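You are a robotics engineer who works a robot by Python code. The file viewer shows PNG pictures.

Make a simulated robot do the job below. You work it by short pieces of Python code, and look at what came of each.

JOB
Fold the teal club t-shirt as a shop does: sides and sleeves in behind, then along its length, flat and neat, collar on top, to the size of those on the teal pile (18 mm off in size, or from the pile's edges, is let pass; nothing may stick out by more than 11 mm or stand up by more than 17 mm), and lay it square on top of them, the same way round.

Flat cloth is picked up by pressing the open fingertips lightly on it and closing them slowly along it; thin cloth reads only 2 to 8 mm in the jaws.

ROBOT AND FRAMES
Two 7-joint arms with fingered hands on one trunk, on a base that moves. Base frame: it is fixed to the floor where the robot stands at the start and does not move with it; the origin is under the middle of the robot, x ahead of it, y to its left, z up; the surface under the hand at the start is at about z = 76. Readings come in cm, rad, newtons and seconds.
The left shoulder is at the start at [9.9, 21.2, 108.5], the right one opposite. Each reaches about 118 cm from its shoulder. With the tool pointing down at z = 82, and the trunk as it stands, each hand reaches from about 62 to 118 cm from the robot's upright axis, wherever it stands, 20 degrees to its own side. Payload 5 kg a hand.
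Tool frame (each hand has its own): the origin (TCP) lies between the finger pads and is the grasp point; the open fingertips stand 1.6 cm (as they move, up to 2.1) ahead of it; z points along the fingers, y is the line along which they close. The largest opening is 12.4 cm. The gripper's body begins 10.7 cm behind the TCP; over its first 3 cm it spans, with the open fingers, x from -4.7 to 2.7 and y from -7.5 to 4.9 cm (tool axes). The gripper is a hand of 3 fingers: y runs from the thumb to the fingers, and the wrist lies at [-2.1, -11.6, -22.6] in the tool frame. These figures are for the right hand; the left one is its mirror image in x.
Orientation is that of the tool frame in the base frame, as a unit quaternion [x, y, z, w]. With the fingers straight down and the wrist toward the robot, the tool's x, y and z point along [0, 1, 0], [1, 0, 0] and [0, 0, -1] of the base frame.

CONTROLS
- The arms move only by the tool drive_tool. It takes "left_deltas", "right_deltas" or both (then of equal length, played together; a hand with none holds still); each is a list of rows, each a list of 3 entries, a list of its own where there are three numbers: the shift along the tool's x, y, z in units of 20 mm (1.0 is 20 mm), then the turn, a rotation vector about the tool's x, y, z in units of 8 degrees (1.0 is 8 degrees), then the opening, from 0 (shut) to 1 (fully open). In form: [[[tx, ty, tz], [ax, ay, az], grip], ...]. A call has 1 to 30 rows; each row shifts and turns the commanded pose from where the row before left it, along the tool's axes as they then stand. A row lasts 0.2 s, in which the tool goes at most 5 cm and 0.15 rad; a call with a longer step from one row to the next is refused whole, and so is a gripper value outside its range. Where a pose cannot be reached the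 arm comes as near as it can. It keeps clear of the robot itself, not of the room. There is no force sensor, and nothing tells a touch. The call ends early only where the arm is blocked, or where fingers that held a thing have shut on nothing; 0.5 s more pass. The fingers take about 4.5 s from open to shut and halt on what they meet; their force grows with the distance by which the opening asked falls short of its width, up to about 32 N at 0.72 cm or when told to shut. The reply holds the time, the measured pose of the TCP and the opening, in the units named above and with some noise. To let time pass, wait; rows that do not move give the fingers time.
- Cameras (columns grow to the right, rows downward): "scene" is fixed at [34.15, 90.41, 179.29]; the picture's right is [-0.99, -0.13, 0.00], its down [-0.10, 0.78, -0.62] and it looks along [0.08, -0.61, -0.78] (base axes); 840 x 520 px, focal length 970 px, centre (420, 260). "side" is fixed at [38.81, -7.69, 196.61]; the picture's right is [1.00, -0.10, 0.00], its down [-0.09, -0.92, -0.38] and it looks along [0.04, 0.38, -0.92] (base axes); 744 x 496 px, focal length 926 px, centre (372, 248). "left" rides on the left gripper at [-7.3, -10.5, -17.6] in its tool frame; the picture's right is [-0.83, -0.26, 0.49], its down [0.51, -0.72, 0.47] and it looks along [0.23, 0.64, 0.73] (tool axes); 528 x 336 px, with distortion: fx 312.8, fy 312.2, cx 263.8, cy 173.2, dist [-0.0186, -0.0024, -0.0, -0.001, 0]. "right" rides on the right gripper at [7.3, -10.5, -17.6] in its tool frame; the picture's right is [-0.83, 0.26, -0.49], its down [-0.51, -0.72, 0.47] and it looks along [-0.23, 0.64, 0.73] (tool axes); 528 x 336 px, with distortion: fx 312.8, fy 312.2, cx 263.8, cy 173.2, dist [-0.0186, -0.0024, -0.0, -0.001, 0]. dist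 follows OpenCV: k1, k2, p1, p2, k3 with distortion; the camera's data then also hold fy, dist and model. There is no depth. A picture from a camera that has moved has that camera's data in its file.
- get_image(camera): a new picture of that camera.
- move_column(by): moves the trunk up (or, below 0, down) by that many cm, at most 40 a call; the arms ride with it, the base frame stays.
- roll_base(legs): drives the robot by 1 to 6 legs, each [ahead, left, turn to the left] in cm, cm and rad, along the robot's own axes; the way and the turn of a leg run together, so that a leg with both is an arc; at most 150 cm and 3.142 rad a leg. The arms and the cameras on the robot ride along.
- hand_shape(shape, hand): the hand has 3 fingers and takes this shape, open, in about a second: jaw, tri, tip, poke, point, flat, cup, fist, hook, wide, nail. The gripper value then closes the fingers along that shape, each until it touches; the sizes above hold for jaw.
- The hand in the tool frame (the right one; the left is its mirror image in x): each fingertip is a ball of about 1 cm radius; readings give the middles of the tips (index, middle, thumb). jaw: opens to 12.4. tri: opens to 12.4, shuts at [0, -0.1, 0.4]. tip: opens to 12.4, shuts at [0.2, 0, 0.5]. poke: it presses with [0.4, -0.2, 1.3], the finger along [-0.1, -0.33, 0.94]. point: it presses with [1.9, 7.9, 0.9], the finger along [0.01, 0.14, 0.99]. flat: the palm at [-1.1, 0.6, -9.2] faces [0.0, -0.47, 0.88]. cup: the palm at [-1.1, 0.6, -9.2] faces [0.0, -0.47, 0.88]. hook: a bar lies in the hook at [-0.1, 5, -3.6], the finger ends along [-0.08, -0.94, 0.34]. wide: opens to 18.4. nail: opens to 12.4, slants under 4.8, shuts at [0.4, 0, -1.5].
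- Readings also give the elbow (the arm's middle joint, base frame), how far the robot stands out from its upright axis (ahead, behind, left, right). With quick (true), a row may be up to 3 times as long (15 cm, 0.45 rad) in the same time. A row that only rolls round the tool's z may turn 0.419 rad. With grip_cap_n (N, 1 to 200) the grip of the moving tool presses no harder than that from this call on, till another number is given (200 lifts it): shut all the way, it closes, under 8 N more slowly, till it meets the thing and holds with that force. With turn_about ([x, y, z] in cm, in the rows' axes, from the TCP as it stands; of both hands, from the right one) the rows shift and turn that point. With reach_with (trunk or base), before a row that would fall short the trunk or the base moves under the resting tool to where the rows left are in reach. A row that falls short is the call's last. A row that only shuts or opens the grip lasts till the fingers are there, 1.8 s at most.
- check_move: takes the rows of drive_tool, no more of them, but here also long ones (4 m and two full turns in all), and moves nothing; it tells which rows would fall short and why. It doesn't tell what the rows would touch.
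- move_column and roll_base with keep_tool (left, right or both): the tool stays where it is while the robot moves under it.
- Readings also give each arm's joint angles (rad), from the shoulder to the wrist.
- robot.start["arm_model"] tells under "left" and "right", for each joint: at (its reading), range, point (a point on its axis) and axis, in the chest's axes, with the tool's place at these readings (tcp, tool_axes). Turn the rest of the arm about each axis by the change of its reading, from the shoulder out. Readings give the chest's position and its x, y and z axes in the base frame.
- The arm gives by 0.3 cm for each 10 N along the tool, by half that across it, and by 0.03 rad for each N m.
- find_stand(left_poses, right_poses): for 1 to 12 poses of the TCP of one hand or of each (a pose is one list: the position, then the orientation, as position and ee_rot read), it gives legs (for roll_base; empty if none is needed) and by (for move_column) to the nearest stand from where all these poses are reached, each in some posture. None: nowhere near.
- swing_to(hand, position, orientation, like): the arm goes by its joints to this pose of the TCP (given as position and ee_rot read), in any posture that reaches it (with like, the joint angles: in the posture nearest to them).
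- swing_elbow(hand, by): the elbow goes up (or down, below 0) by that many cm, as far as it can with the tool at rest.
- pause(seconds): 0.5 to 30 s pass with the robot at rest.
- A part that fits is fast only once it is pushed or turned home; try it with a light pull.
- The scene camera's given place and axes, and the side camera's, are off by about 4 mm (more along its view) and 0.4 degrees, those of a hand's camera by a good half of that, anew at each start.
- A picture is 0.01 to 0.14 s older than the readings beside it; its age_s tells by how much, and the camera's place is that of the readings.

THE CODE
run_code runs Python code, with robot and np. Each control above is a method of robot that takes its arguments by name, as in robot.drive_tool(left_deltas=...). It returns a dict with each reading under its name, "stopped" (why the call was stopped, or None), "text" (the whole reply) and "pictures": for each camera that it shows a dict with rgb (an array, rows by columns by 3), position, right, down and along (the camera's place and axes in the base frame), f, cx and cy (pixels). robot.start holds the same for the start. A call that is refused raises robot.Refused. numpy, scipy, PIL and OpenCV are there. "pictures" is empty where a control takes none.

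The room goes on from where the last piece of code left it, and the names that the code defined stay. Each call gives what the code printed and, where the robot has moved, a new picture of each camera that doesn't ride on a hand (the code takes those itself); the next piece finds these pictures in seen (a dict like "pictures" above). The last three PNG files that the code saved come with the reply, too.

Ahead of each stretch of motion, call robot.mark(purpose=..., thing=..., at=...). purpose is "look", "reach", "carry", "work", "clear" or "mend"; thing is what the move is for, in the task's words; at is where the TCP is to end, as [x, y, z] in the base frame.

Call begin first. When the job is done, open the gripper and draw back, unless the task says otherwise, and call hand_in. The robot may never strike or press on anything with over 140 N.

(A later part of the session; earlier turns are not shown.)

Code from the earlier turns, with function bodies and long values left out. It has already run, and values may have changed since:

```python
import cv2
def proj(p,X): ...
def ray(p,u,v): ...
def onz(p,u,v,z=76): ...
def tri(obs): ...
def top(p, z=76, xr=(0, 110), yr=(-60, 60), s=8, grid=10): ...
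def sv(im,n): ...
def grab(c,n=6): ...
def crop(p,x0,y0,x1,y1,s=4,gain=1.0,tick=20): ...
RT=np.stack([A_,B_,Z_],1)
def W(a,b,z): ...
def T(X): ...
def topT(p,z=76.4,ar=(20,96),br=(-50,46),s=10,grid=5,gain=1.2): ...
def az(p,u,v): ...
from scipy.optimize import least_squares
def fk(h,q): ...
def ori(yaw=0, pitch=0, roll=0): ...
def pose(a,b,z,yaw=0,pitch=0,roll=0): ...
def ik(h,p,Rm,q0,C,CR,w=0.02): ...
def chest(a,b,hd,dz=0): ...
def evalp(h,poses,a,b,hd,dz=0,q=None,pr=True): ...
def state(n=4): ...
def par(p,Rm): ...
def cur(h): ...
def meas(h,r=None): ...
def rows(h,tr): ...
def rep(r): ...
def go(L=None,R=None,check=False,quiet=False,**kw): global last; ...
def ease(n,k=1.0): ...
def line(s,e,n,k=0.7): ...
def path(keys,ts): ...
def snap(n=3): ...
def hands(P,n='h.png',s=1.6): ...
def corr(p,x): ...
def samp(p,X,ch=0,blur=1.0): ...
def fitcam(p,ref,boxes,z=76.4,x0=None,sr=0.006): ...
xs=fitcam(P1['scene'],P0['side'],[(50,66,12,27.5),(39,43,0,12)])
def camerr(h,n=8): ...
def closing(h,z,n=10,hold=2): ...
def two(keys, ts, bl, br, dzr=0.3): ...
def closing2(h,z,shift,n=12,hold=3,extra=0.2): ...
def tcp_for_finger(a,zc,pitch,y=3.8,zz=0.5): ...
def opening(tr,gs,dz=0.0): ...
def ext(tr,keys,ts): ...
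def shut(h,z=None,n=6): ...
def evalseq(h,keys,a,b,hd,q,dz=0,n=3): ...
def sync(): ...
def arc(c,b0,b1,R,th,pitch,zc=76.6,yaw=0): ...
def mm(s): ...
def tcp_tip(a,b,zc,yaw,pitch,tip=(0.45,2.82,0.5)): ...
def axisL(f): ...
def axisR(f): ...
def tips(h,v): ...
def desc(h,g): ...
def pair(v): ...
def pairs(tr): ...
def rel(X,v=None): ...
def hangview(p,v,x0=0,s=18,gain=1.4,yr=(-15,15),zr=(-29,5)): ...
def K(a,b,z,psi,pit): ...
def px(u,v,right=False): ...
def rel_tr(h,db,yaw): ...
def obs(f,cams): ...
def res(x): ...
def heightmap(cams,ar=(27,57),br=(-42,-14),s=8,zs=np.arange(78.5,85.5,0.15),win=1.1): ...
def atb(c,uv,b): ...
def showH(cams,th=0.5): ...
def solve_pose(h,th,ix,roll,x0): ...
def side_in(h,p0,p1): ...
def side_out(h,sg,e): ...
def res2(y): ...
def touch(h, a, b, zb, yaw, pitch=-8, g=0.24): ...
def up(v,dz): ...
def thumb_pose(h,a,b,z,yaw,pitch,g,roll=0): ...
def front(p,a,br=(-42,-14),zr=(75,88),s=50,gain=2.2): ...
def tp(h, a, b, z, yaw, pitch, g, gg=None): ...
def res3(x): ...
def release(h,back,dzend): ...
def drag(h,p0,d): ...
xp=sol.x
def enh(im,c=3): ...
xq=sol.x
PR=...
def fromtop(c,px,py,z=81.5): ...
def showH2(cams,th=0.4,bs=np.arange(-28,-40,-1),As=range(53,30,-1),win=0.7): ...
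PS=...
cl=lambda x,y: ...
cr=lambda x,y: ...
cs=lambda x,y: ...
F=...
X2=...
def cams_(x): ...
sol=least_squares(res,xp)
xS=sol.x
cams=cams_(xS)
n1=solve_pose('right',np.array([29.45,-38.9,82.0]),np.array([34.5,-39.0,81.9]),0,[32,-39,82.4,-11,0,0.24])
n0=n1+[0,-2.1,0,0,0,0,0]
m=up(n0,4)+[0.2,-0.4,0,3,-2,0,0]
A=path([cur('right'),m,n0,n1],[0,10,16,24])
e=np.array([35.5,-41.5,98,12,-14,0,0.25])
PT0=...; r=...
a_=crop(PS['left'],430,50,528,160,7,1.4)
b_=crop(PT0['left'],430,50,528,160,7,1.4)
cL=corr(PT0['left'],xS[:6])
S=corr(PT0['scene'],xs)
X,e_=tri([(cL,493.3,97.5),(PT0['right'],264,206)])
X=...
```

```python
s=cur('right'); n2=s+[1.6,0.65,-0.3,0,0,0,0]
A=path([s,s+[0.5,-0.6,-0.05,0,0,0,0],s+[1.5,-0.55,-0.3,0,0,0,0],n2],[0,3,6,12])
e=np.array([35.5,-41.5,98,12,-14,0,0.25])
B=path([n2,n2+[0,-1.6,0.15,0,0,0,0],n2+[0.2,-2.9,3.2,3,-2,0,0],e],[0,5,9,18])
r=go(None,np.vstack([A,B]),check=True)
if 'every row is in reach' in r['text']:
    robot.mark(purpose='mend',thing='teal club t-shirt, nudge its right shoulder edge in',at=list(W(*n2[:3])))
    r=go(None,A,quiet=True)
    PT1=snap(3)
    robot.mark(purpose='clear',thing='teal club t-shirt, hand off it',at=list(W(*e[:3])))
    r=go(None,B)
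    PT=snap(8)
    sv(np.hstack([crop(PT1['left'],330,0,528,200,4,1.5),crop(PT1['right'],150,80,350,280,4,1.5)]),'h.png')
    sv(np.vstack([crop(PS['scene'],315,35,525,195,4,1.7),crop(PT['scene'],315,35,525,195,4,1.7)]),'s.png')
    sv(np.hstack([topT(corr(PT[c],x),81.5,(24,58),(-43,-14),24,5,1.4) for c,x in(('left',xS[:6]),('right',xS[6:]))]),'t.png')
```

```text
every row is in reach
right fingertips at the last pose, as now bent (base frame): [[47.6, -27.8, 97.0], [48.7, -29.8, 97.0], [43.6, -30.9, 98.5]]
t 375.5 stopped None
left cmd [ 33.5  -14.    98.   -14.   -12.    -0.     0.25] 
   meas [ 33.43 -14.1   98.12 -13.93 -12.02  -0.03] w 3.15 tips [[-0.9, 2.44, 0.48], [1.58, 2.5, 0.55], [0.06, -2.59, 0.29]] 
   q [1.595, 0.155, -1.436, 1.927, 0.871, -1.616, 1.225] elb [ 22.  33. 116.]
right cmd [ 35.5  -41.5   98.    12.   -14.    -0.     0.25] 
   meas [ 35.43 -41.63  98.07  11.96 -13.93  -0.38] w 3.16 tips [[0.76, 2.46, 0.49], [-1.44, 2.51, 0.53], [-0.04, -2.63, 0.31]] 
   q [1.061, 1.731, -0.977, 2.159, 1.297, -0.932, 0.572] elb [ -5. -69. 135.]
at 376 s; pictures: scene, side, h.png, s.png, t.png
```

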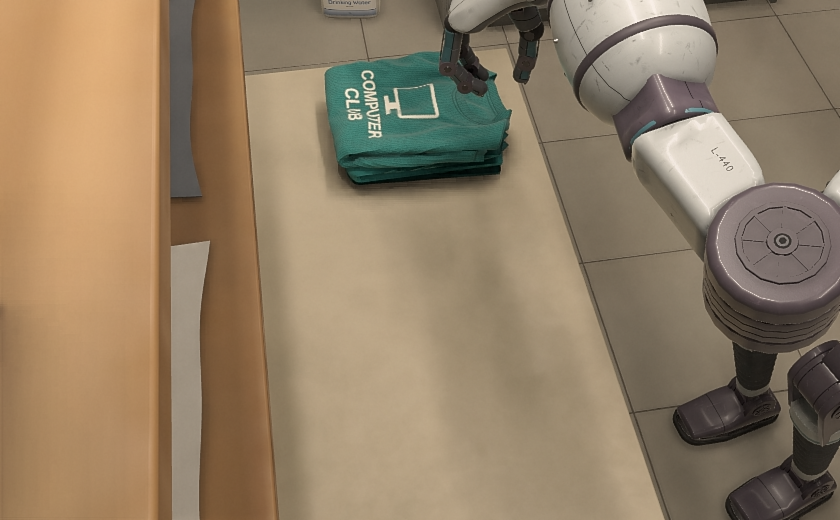

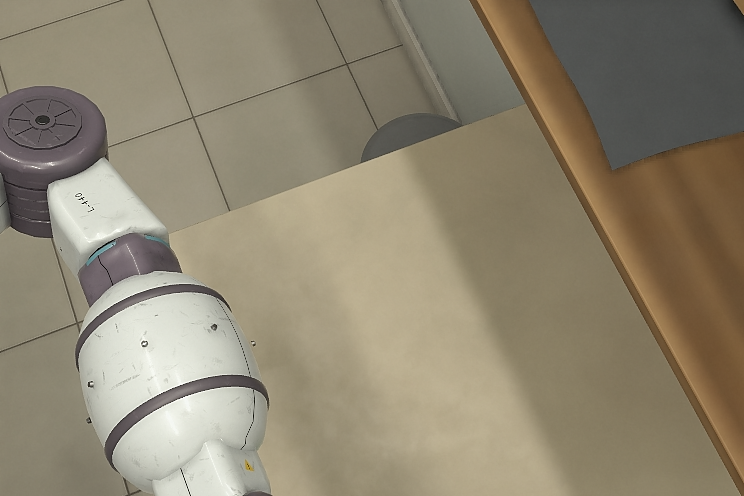

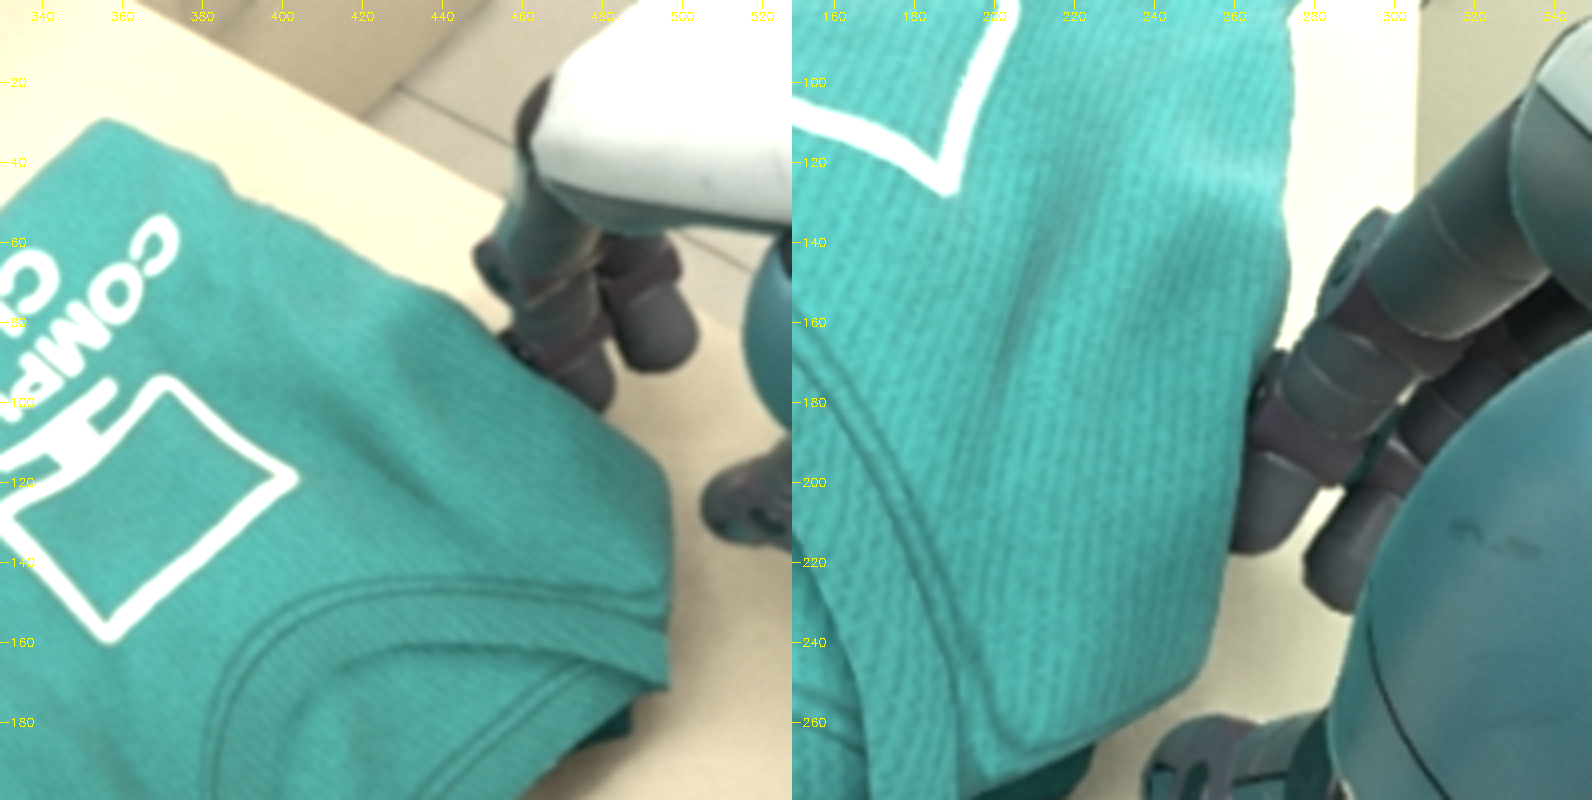

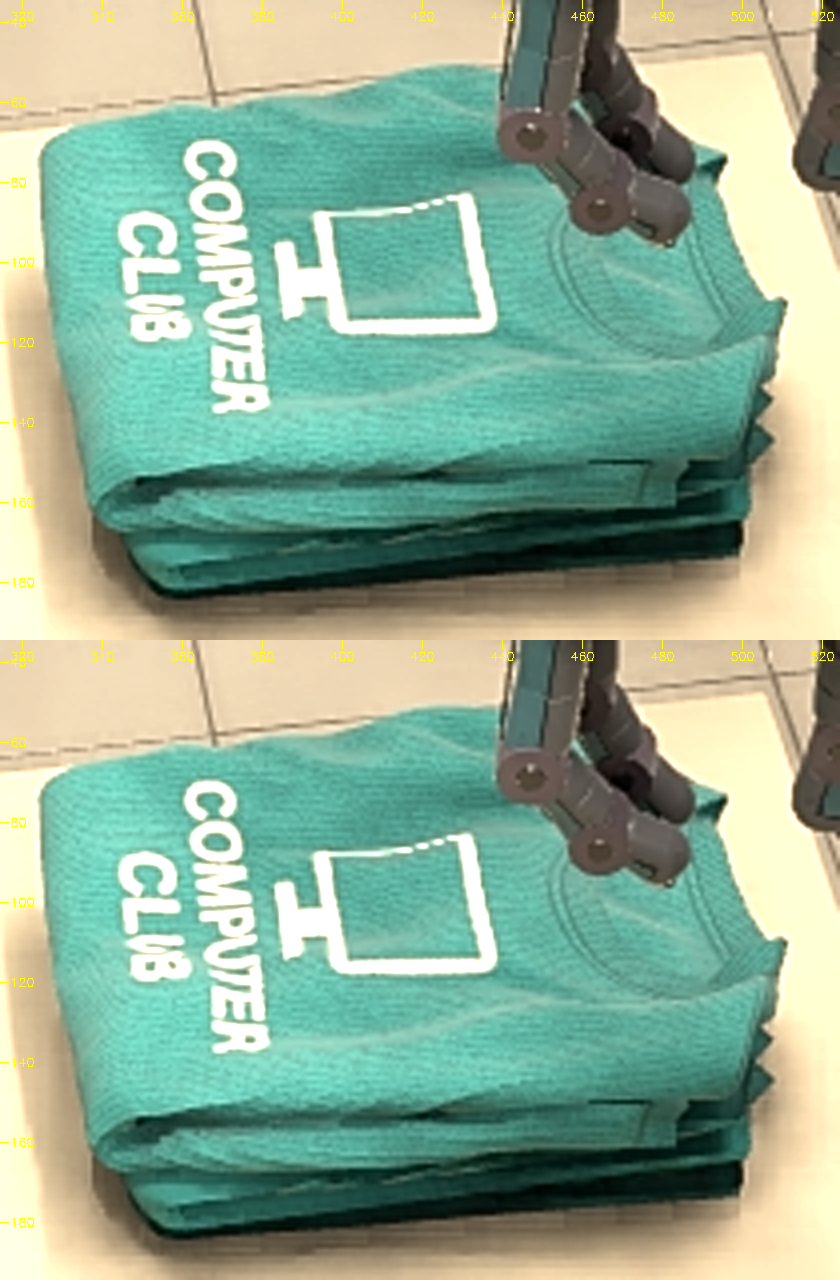

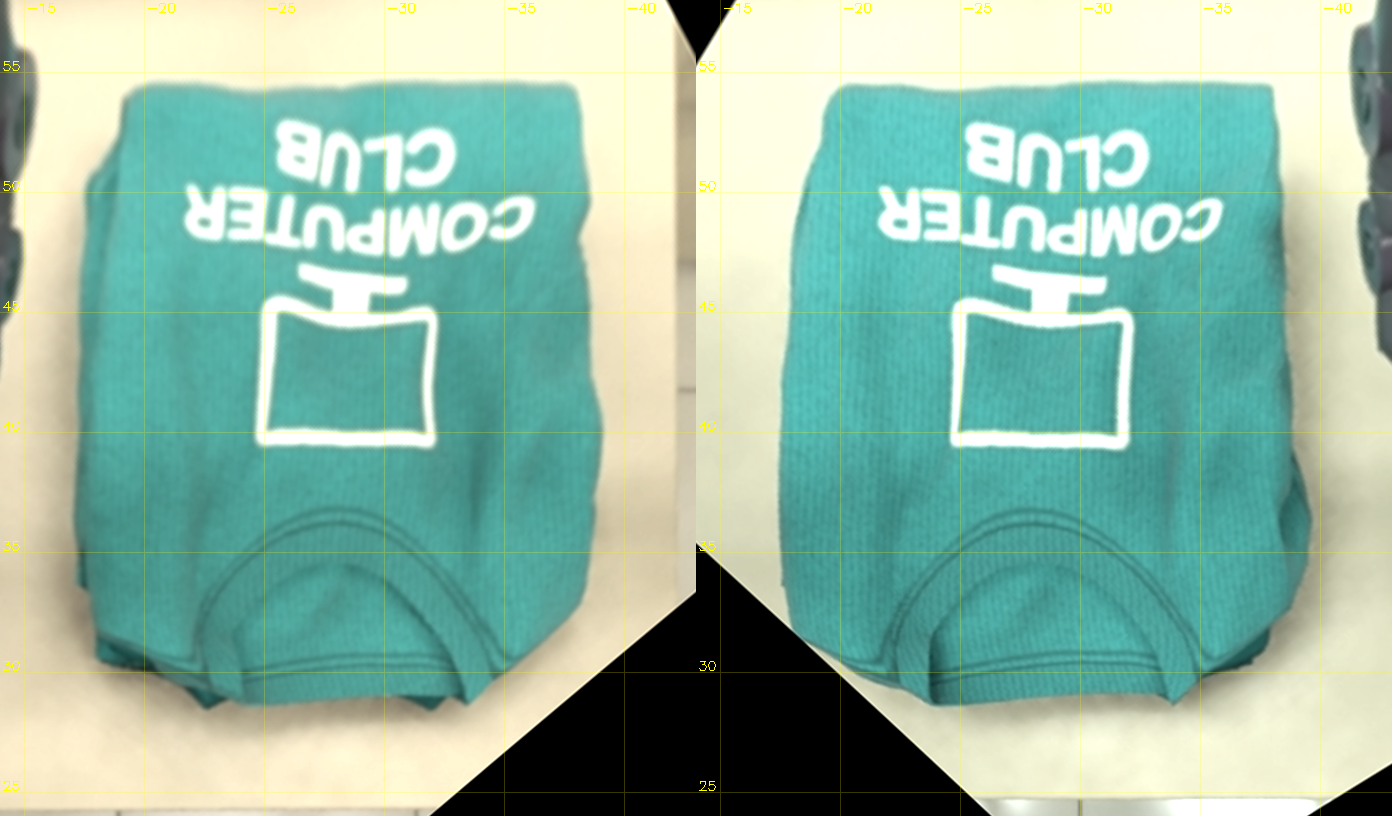

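```python
def thumb_at(h,X,yaw,pitch,roll,g):
    t=tips(h,[0,0,0,yaw,pitch,roll,g])[2]-T(W(0,0,0))
    return np.r_[np.array(X)-t,yaw,pitch,roll,g]
for yaw,pitch,roll,g in((-30,-4,28,0.4),(-25,0,25,0.45),(-20,0,20,0.55)):
    u1=thumb_at('right',(35.6,-37.15,81.85),yaw,pitch,roll,g); u0=u1+[0,-4.1,0,0,0,0,0]
    print(u1.round(2),(RT.T@ori(yaw,pitch,roll))[:,2].round(2)); print(np.round(tips('right',u1),1))
    m=up(u0,4)+[0,-1.0,0,2,-1,-2,0]
    A=path([cur('right'),m,u0,u1],[0,12,17,30])
    r=go(None,A,check=True)
```

```text
[ 38.54 -39.12  82.05 -30.    -4.    28.     0.4 ] [ 0.18  0.44 -0.88]
[[ 42.  -40.   81.8]
 [ 40.9 -41.8  80.6]
 [ 35.6 -37.2  81.8]]
every row is in reach
right fingertips at the last pose, as now bent (base frame): [[50.8, -26.2, 81.9], [50.3, -28.1, 80.9], [45.6, -25.7, 82.1]]
[ 38.97 -38.95  82.3  -25.     0.    25.     0.45] [ 0.18  0.38 -0.91]
[[ 42.8 -39.7  82.2]
 [ 41.9 -41.7  81.2]
 [ 35.6 -37.2  81.8]]
every row is in reach
right fingertips at the last pose, as now bent (base frame): [[51.2, -25.6, 82.3], [50.9, -27.7, 81.3], [45.9, -25.7, 82.1]]
[ 39.71 -38.83  82.32 -20.     0.    20.     0.55] [ 0.12  0.32 -0.94]
[[ 44.2 -39.4  82.1]
 [ 43.4 -41.6  81.3]
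 [ 35.6 -37.2  81.8]]
every row is in reach
right fingertips at the last pose, as now bent (base frame): [[51.8, -25.1, 82.2], [51.7, -27.3, 81.4], [46.6, -25.6, 82.1]]
at 376 s; pictures: scene, side
```

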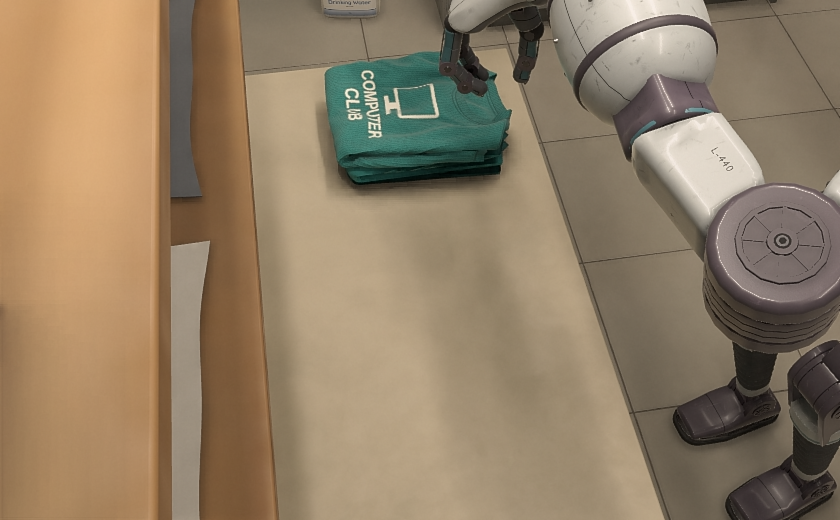

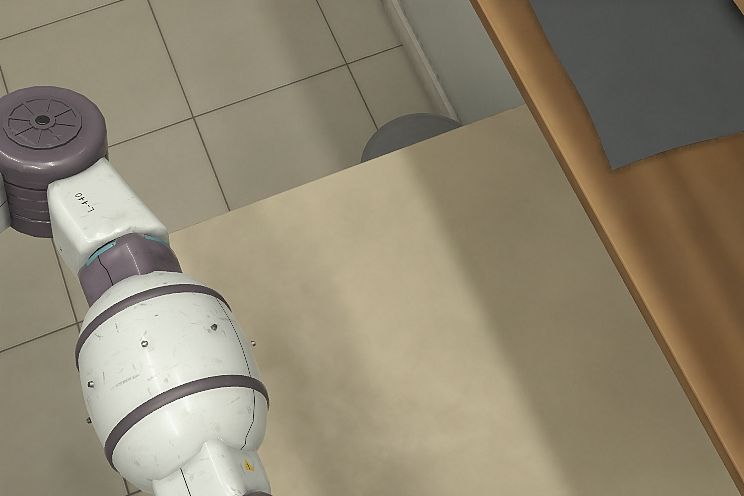

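```python
Q=snap(12)
sv(np.hstack([enh(crop(Q['right'],130,180,240,275,8,1.6),4),enh(crop(PR['right'],110,190,220,285,8,1.6),4)]),'r.png')
# which stored right-hand pictures show the bare pile?
ims=[]
for n in range(0,43):
    p=globals().get('P%d'%n)
    if isinstance(p,dict) and 'right' in p:
        c=p['right']; uv=proj(c,W(38,-38,79))
        if np.all(np.isfinite(uv)) and 0<uv[0]<528 and 0<uv[1]<336 and np.dot(W(38,-38,79)-np.array(c['position']),c['along'])>0:
            im=topT(c,79,(24,58),(-45,-14),10,5,1.5); cv2.putText(im,'%d %s'%(n,T(np.array(c['position'])).round(0)),(20,335),0,0.55,(255,0,0),2); ims.append(im)
print(len(ims))
if ims:
    while len(ims)%5: ims.append(ims[0]*0)
    sv(np.vstack([np.hstack(ims[i:i+5]) for i in range(0,len(ims),5)]),'o.png')
```

```text
1
at 376 s; pictures: r.png, o.png
```

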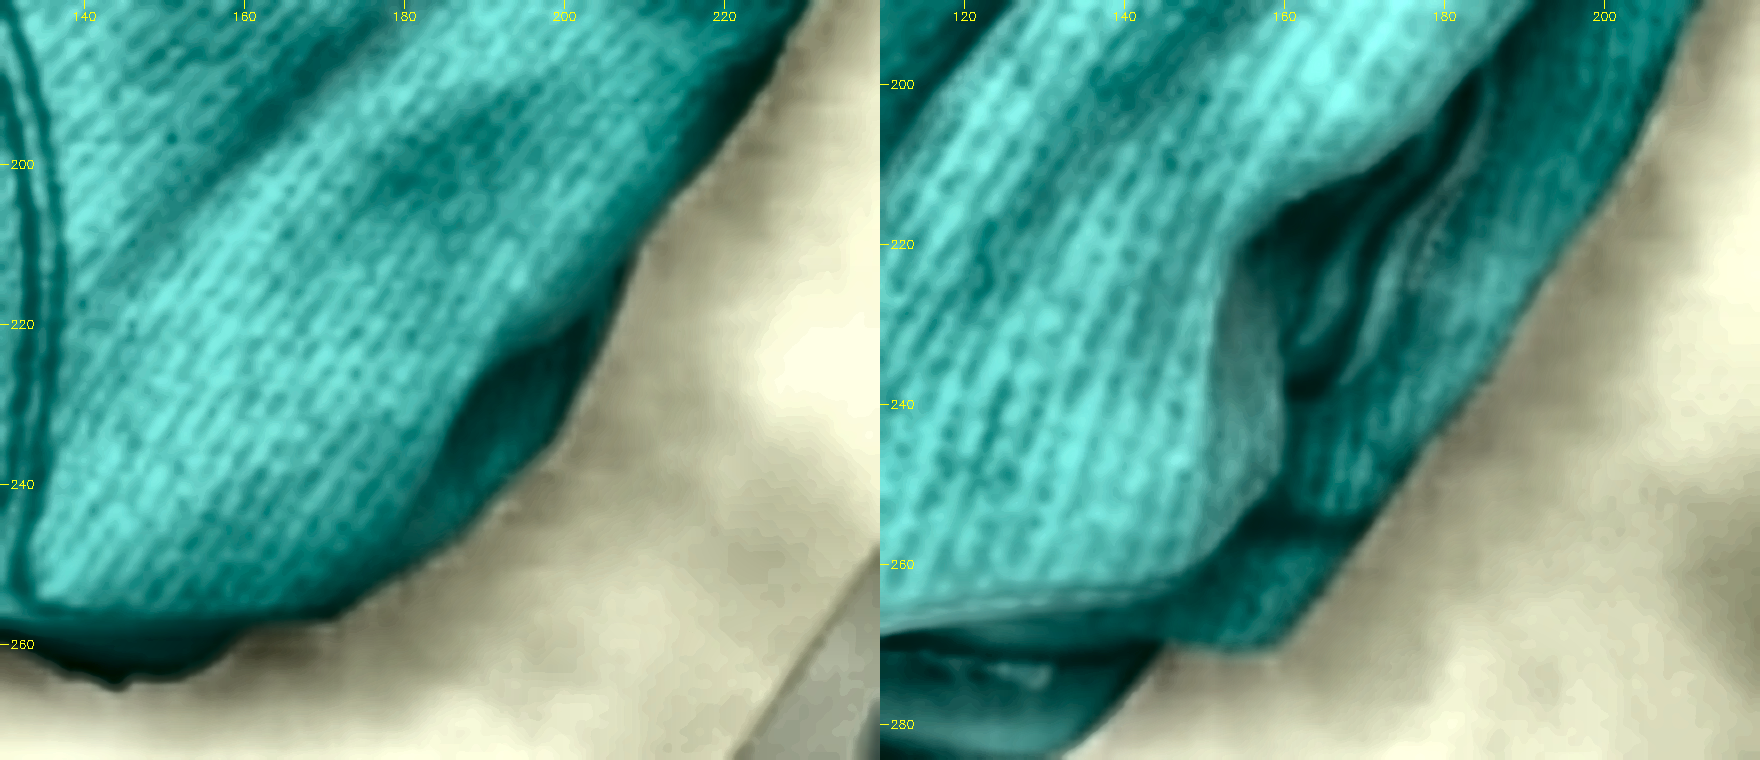

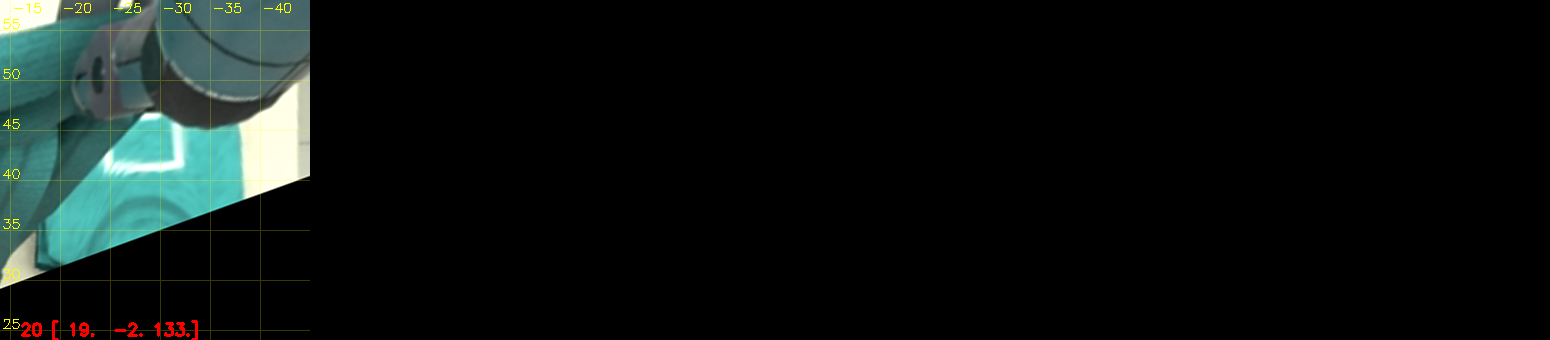

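```python
def th(a,b,z): return thumb_at('right',(a-0.05,b+0.15,z+0.65),-30,-4,28,0.4)
k0=th(35.9,-41.6,80.0); k1=th(35.9,-40.45,80.25); k2=th(35.8,-39.6,81.0); k3=th(35.7,-38.5,81.35); k4=th(35.6,-37.4,81.4)
m=up(k0,4)+[0,-1.0,0,2,-1,-2,0]
A=path([cur('right'),m,k0,k1,k2,k3,k4],[0,11,16,19,22,25,30])
r=go(None,A,check=True)
if 'every row is in reach' in r['text']:
    robot.mark(purpose='mend',thing='teal club t-shirt, tuck the drooping edge in behind',at=list(W(*k4[:3])))
    r=go(None,A)
    PU0=snap(5)
    sv(np.hstack([crop(PU0['left'],245,0,528,285,3,1.5),crop(PU0['right'],60,51,360,336,3,1.5)]),'h.png')
    sv(crop(PU0['scene'],315,20,525,195,6,1.7),'s.png')
    sv(np.hstack([topT(corr(PU0[c],x),81.5,(24,58),(-45,-14),24,5,1.4) for c,x in(('left',xS[:6]),('right',xq[6:]))]),'t.png')
```

```text
every row is in reach
right fingertips at the last pose, as now bent (base frame): [[50.8, -26.3, 82.1], [50.3, -28.2, 81.0], [45.6, -25.8, 82.3]]
t 381.8 stopped None
left cmd [ 33.5  -14.    98.   -14.   -12.    -0.     0.25] 
   meas [ 33.41 -14.09  98.14 -13.93 -12.02  -0.03] w 3.15 tips [[-0.9, 2.44, 0.48], [1.58, 2.5, 0.55], [0.06, -2.59, 0.29]] 
   q [1.597, 0.155, -1.436, 1.927, 0.871, -1.616, 1.225] elb [ 22.  33. 116.]
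right cmd [ 38.49 -39.22  82.25 -30.    -4.    28.     0.4 ] 
   meas [ 38.52 -39.37  82.31 -29.84  -3.75  27.6 ] w 4.74 tips [[0.81, 3.43, 0.48], [-1.54, 3.4, 0.49], [0.04, -3.61, 0.4]] 
   q [1.086, 1.613, -1.473, 2.103, 0.178, -0.592, 2.286] elb [ -2. -68. 130.]
at 382 s; pictures: scene, side, h.png, s.png, t.png
```

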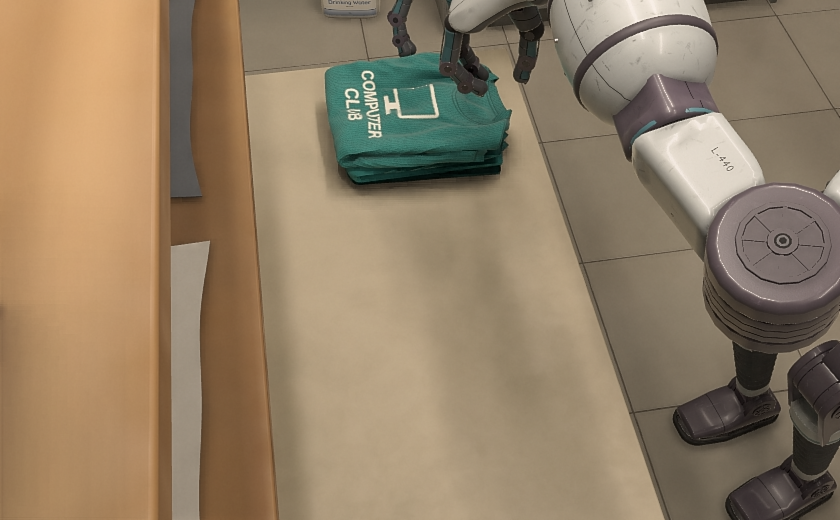

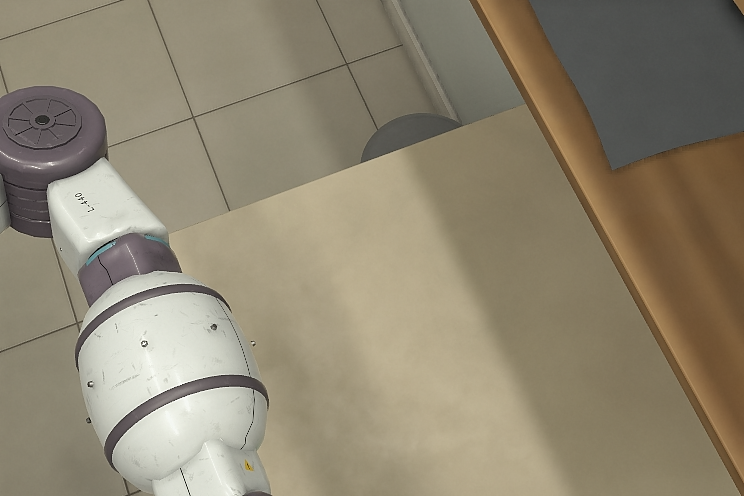

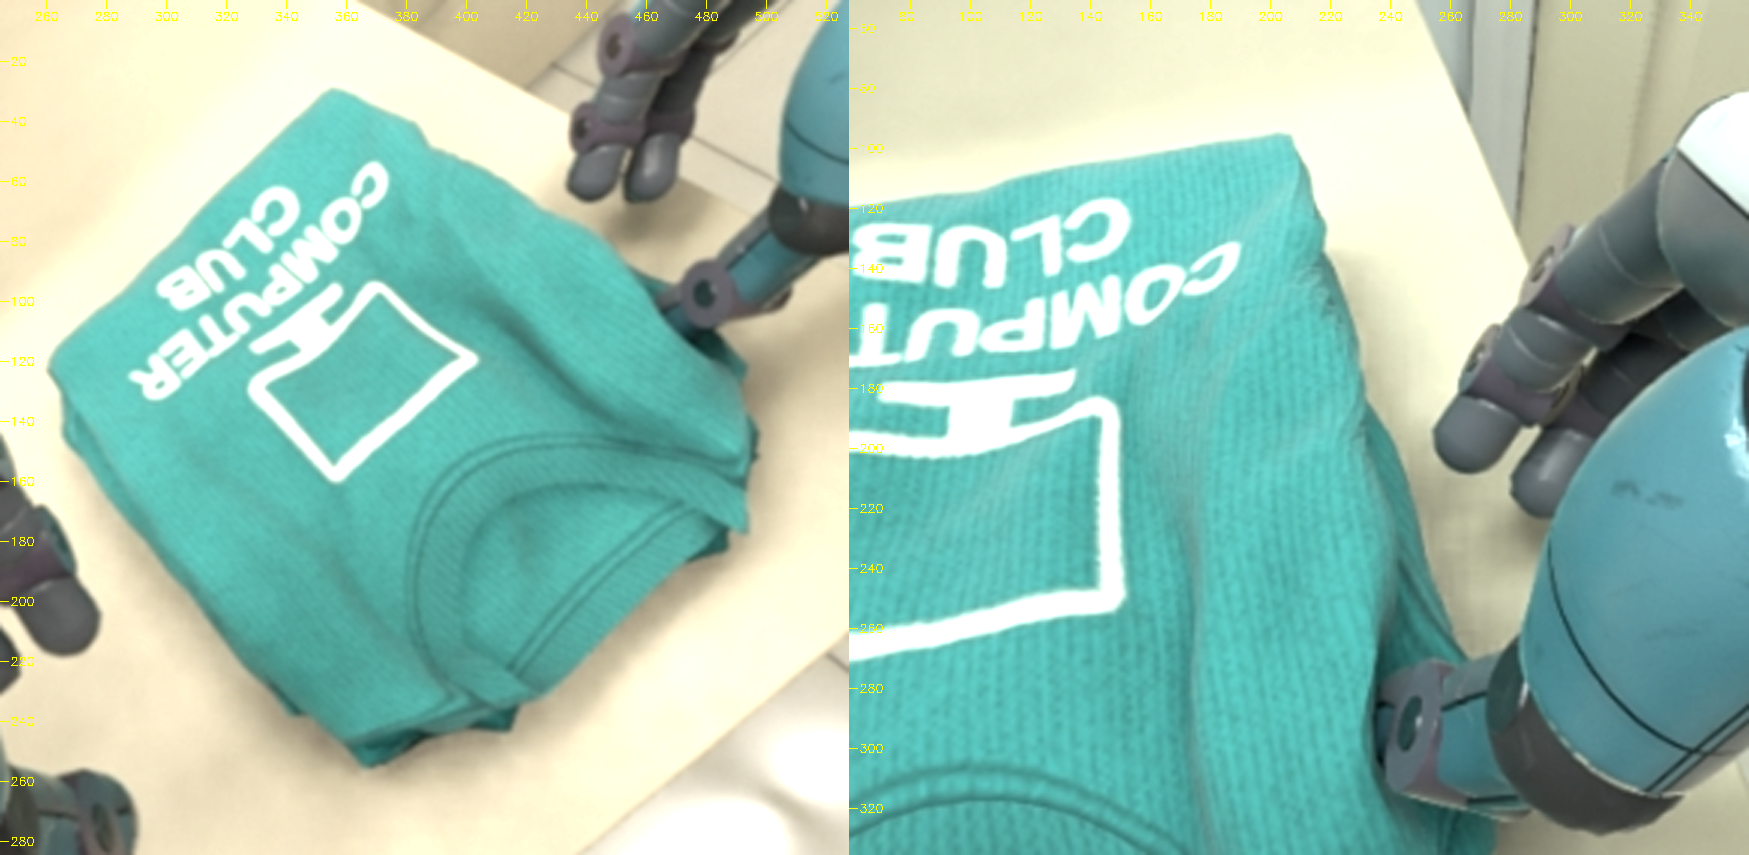

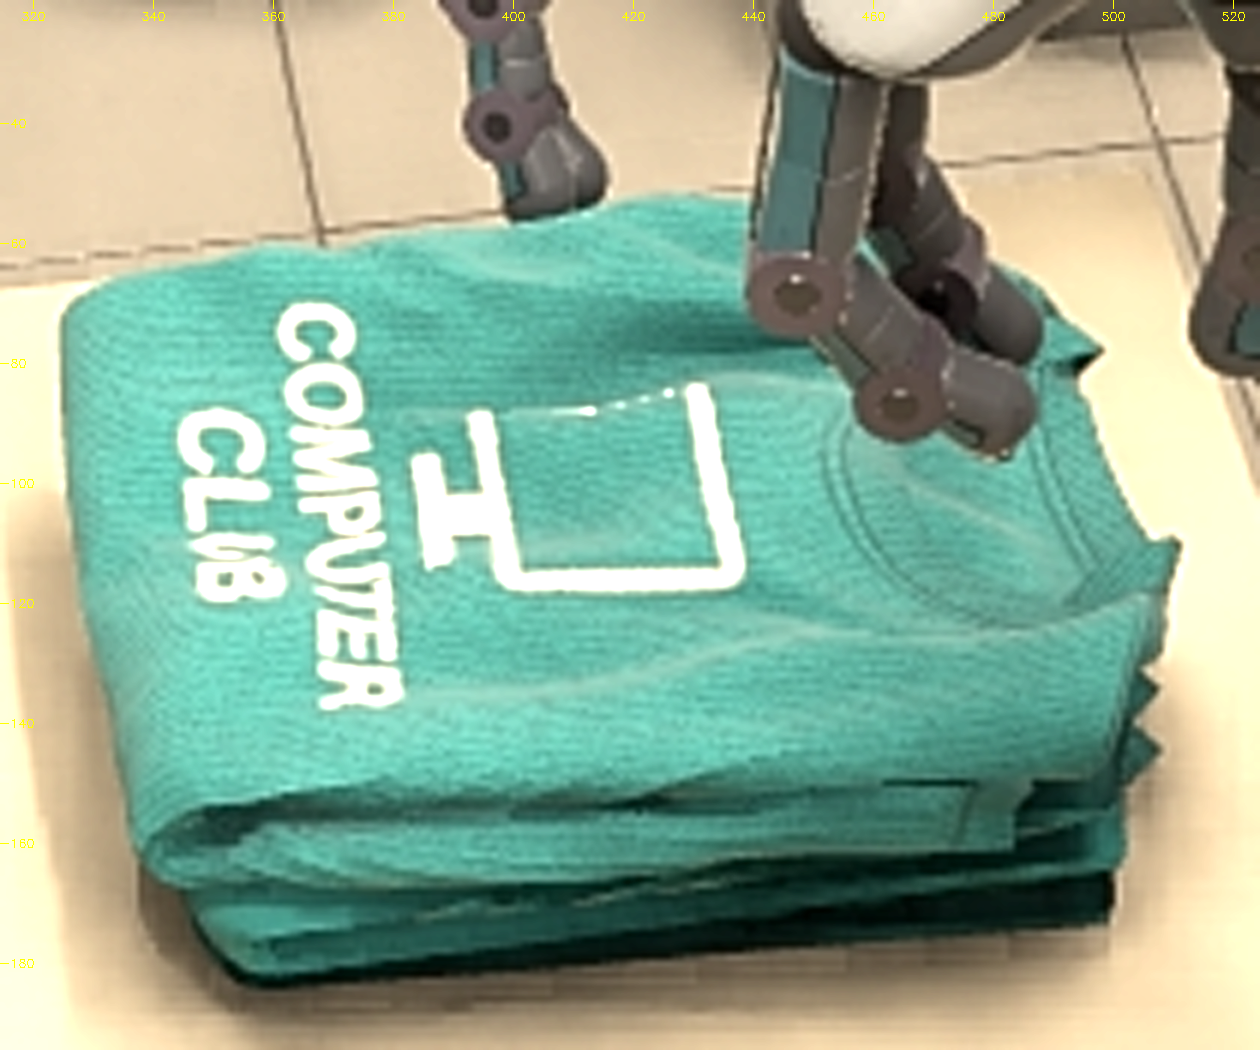

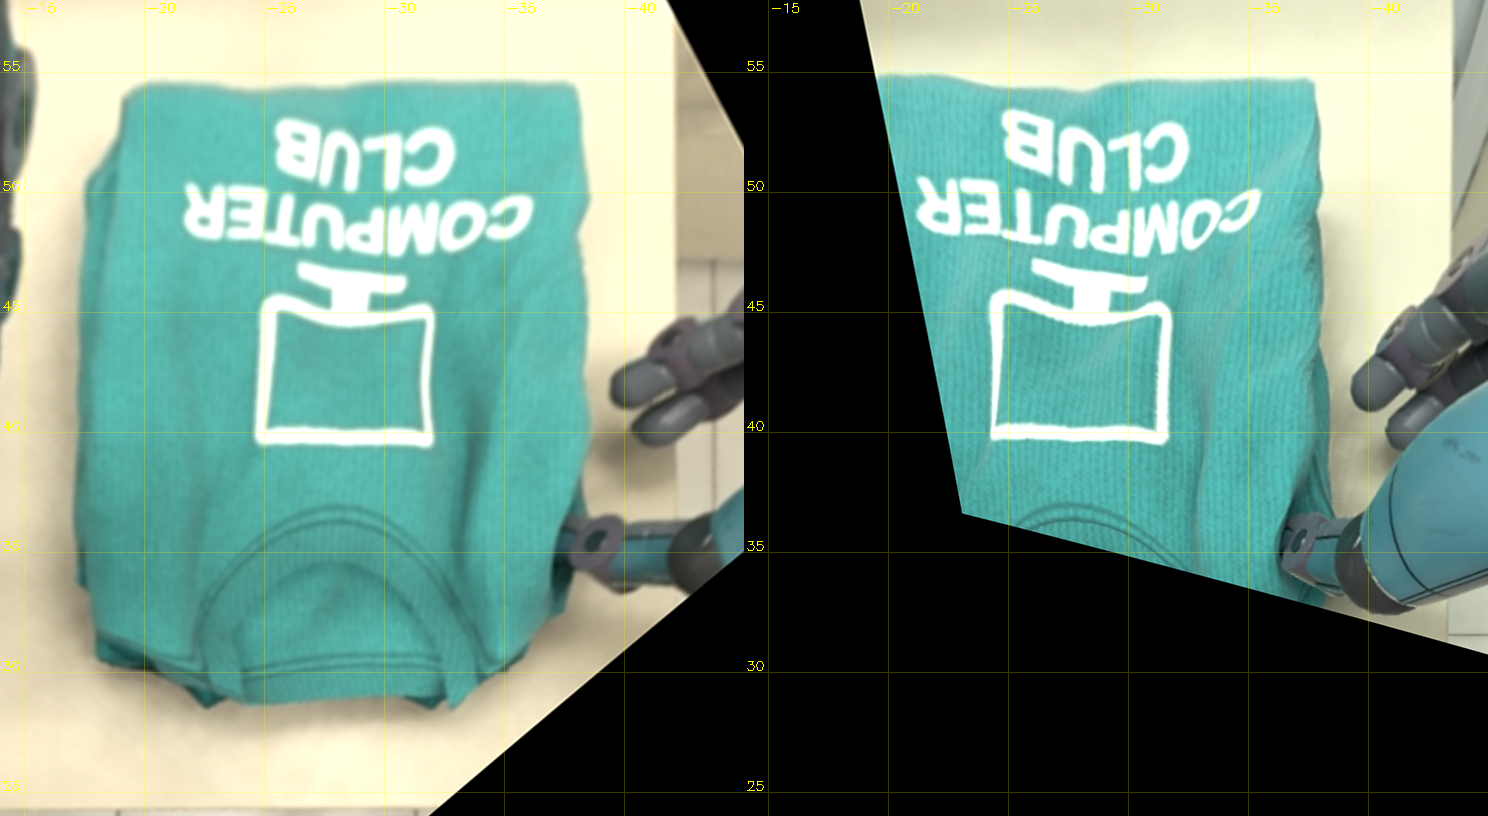

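```python
s=cur('right'); e=np.array([35.5,-41.5,98,12,-14,0,0.4])
B=path([s,s+[0,-2.0,0.35,0,0,0,0],s+[-0.2,-4.2,2.2,2,-1,-2,0],s+[-1.2,-4.4,8,16,-4,-11,0],e],[0,7,11,16,24])
r=go(None,B,check=True)
if 'every row is in reach' in r['text']:
    robot.mark(purpose='clear',thing='teal club t-shirt, hand off it',at=list(W(*e[:3])))
    r=go(None,B)
    PU=snap(10)
    sv(np.hstack([crop(PU['left'],330,20,520,200,4,1.5),crop(PU['right'],95,100,285,280,4,1.5)]),'h.png')
    sv(np.vstack([crop(PT['scene'],315,35,525,195,4,1.7),crop(PU['scene'],315,35,525,195,4,1.7)]),'s.png')
    sv(np.hstack([topT(corr(PU[c],x),81.5,(24,58),(-43,-14),24,5,1.4) for c,x in(('left',xS[:6]),('right',xS[6:]))]),'t.png')
```

```text
every row is in reach
right fingertips at the last pose, as now bent (base frame): [[48.3, -27.3, 96.8], [49.4, -29.5, 96.8], [42.7, -31.3, 98.6]]
t 387.1 stopped None
left cmd [ 33.5  -14.    98.   -14.   -12.    -0.     0.25] 
   meas [ 33.4  -14.05  98.13 -13.93 -12.02  -0.03] w 3.15 tips [[-0.9, 2.44, 0.48], [1.58, 2.5, 0.55], [0.06, -2.59, 0.29]] 
   q [1.6, 0.155, -1.435, 1.929, 0.873, -1.62, 1.227] elb [ 22.  33. 115.]
right cmd [ 35.5 -41.5  98.   12.  -14.    0.    0.4] 
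   meas [ 35.39 -41.53  98.08  11.81 -13.74  -0.28] w 4.74 tips [[0.81, 3.43, 0.48], [-1.54, 3.4, 0.49], [0.04, -3.61, 0.4]] 
   q [1.059, 1.737, -0.97, 2.164, 1.295, -0.93, 0.579] elb [ -5. -69. 135.]
at 387 s; pictures: scene, side, h.png, s.png, t.png
```

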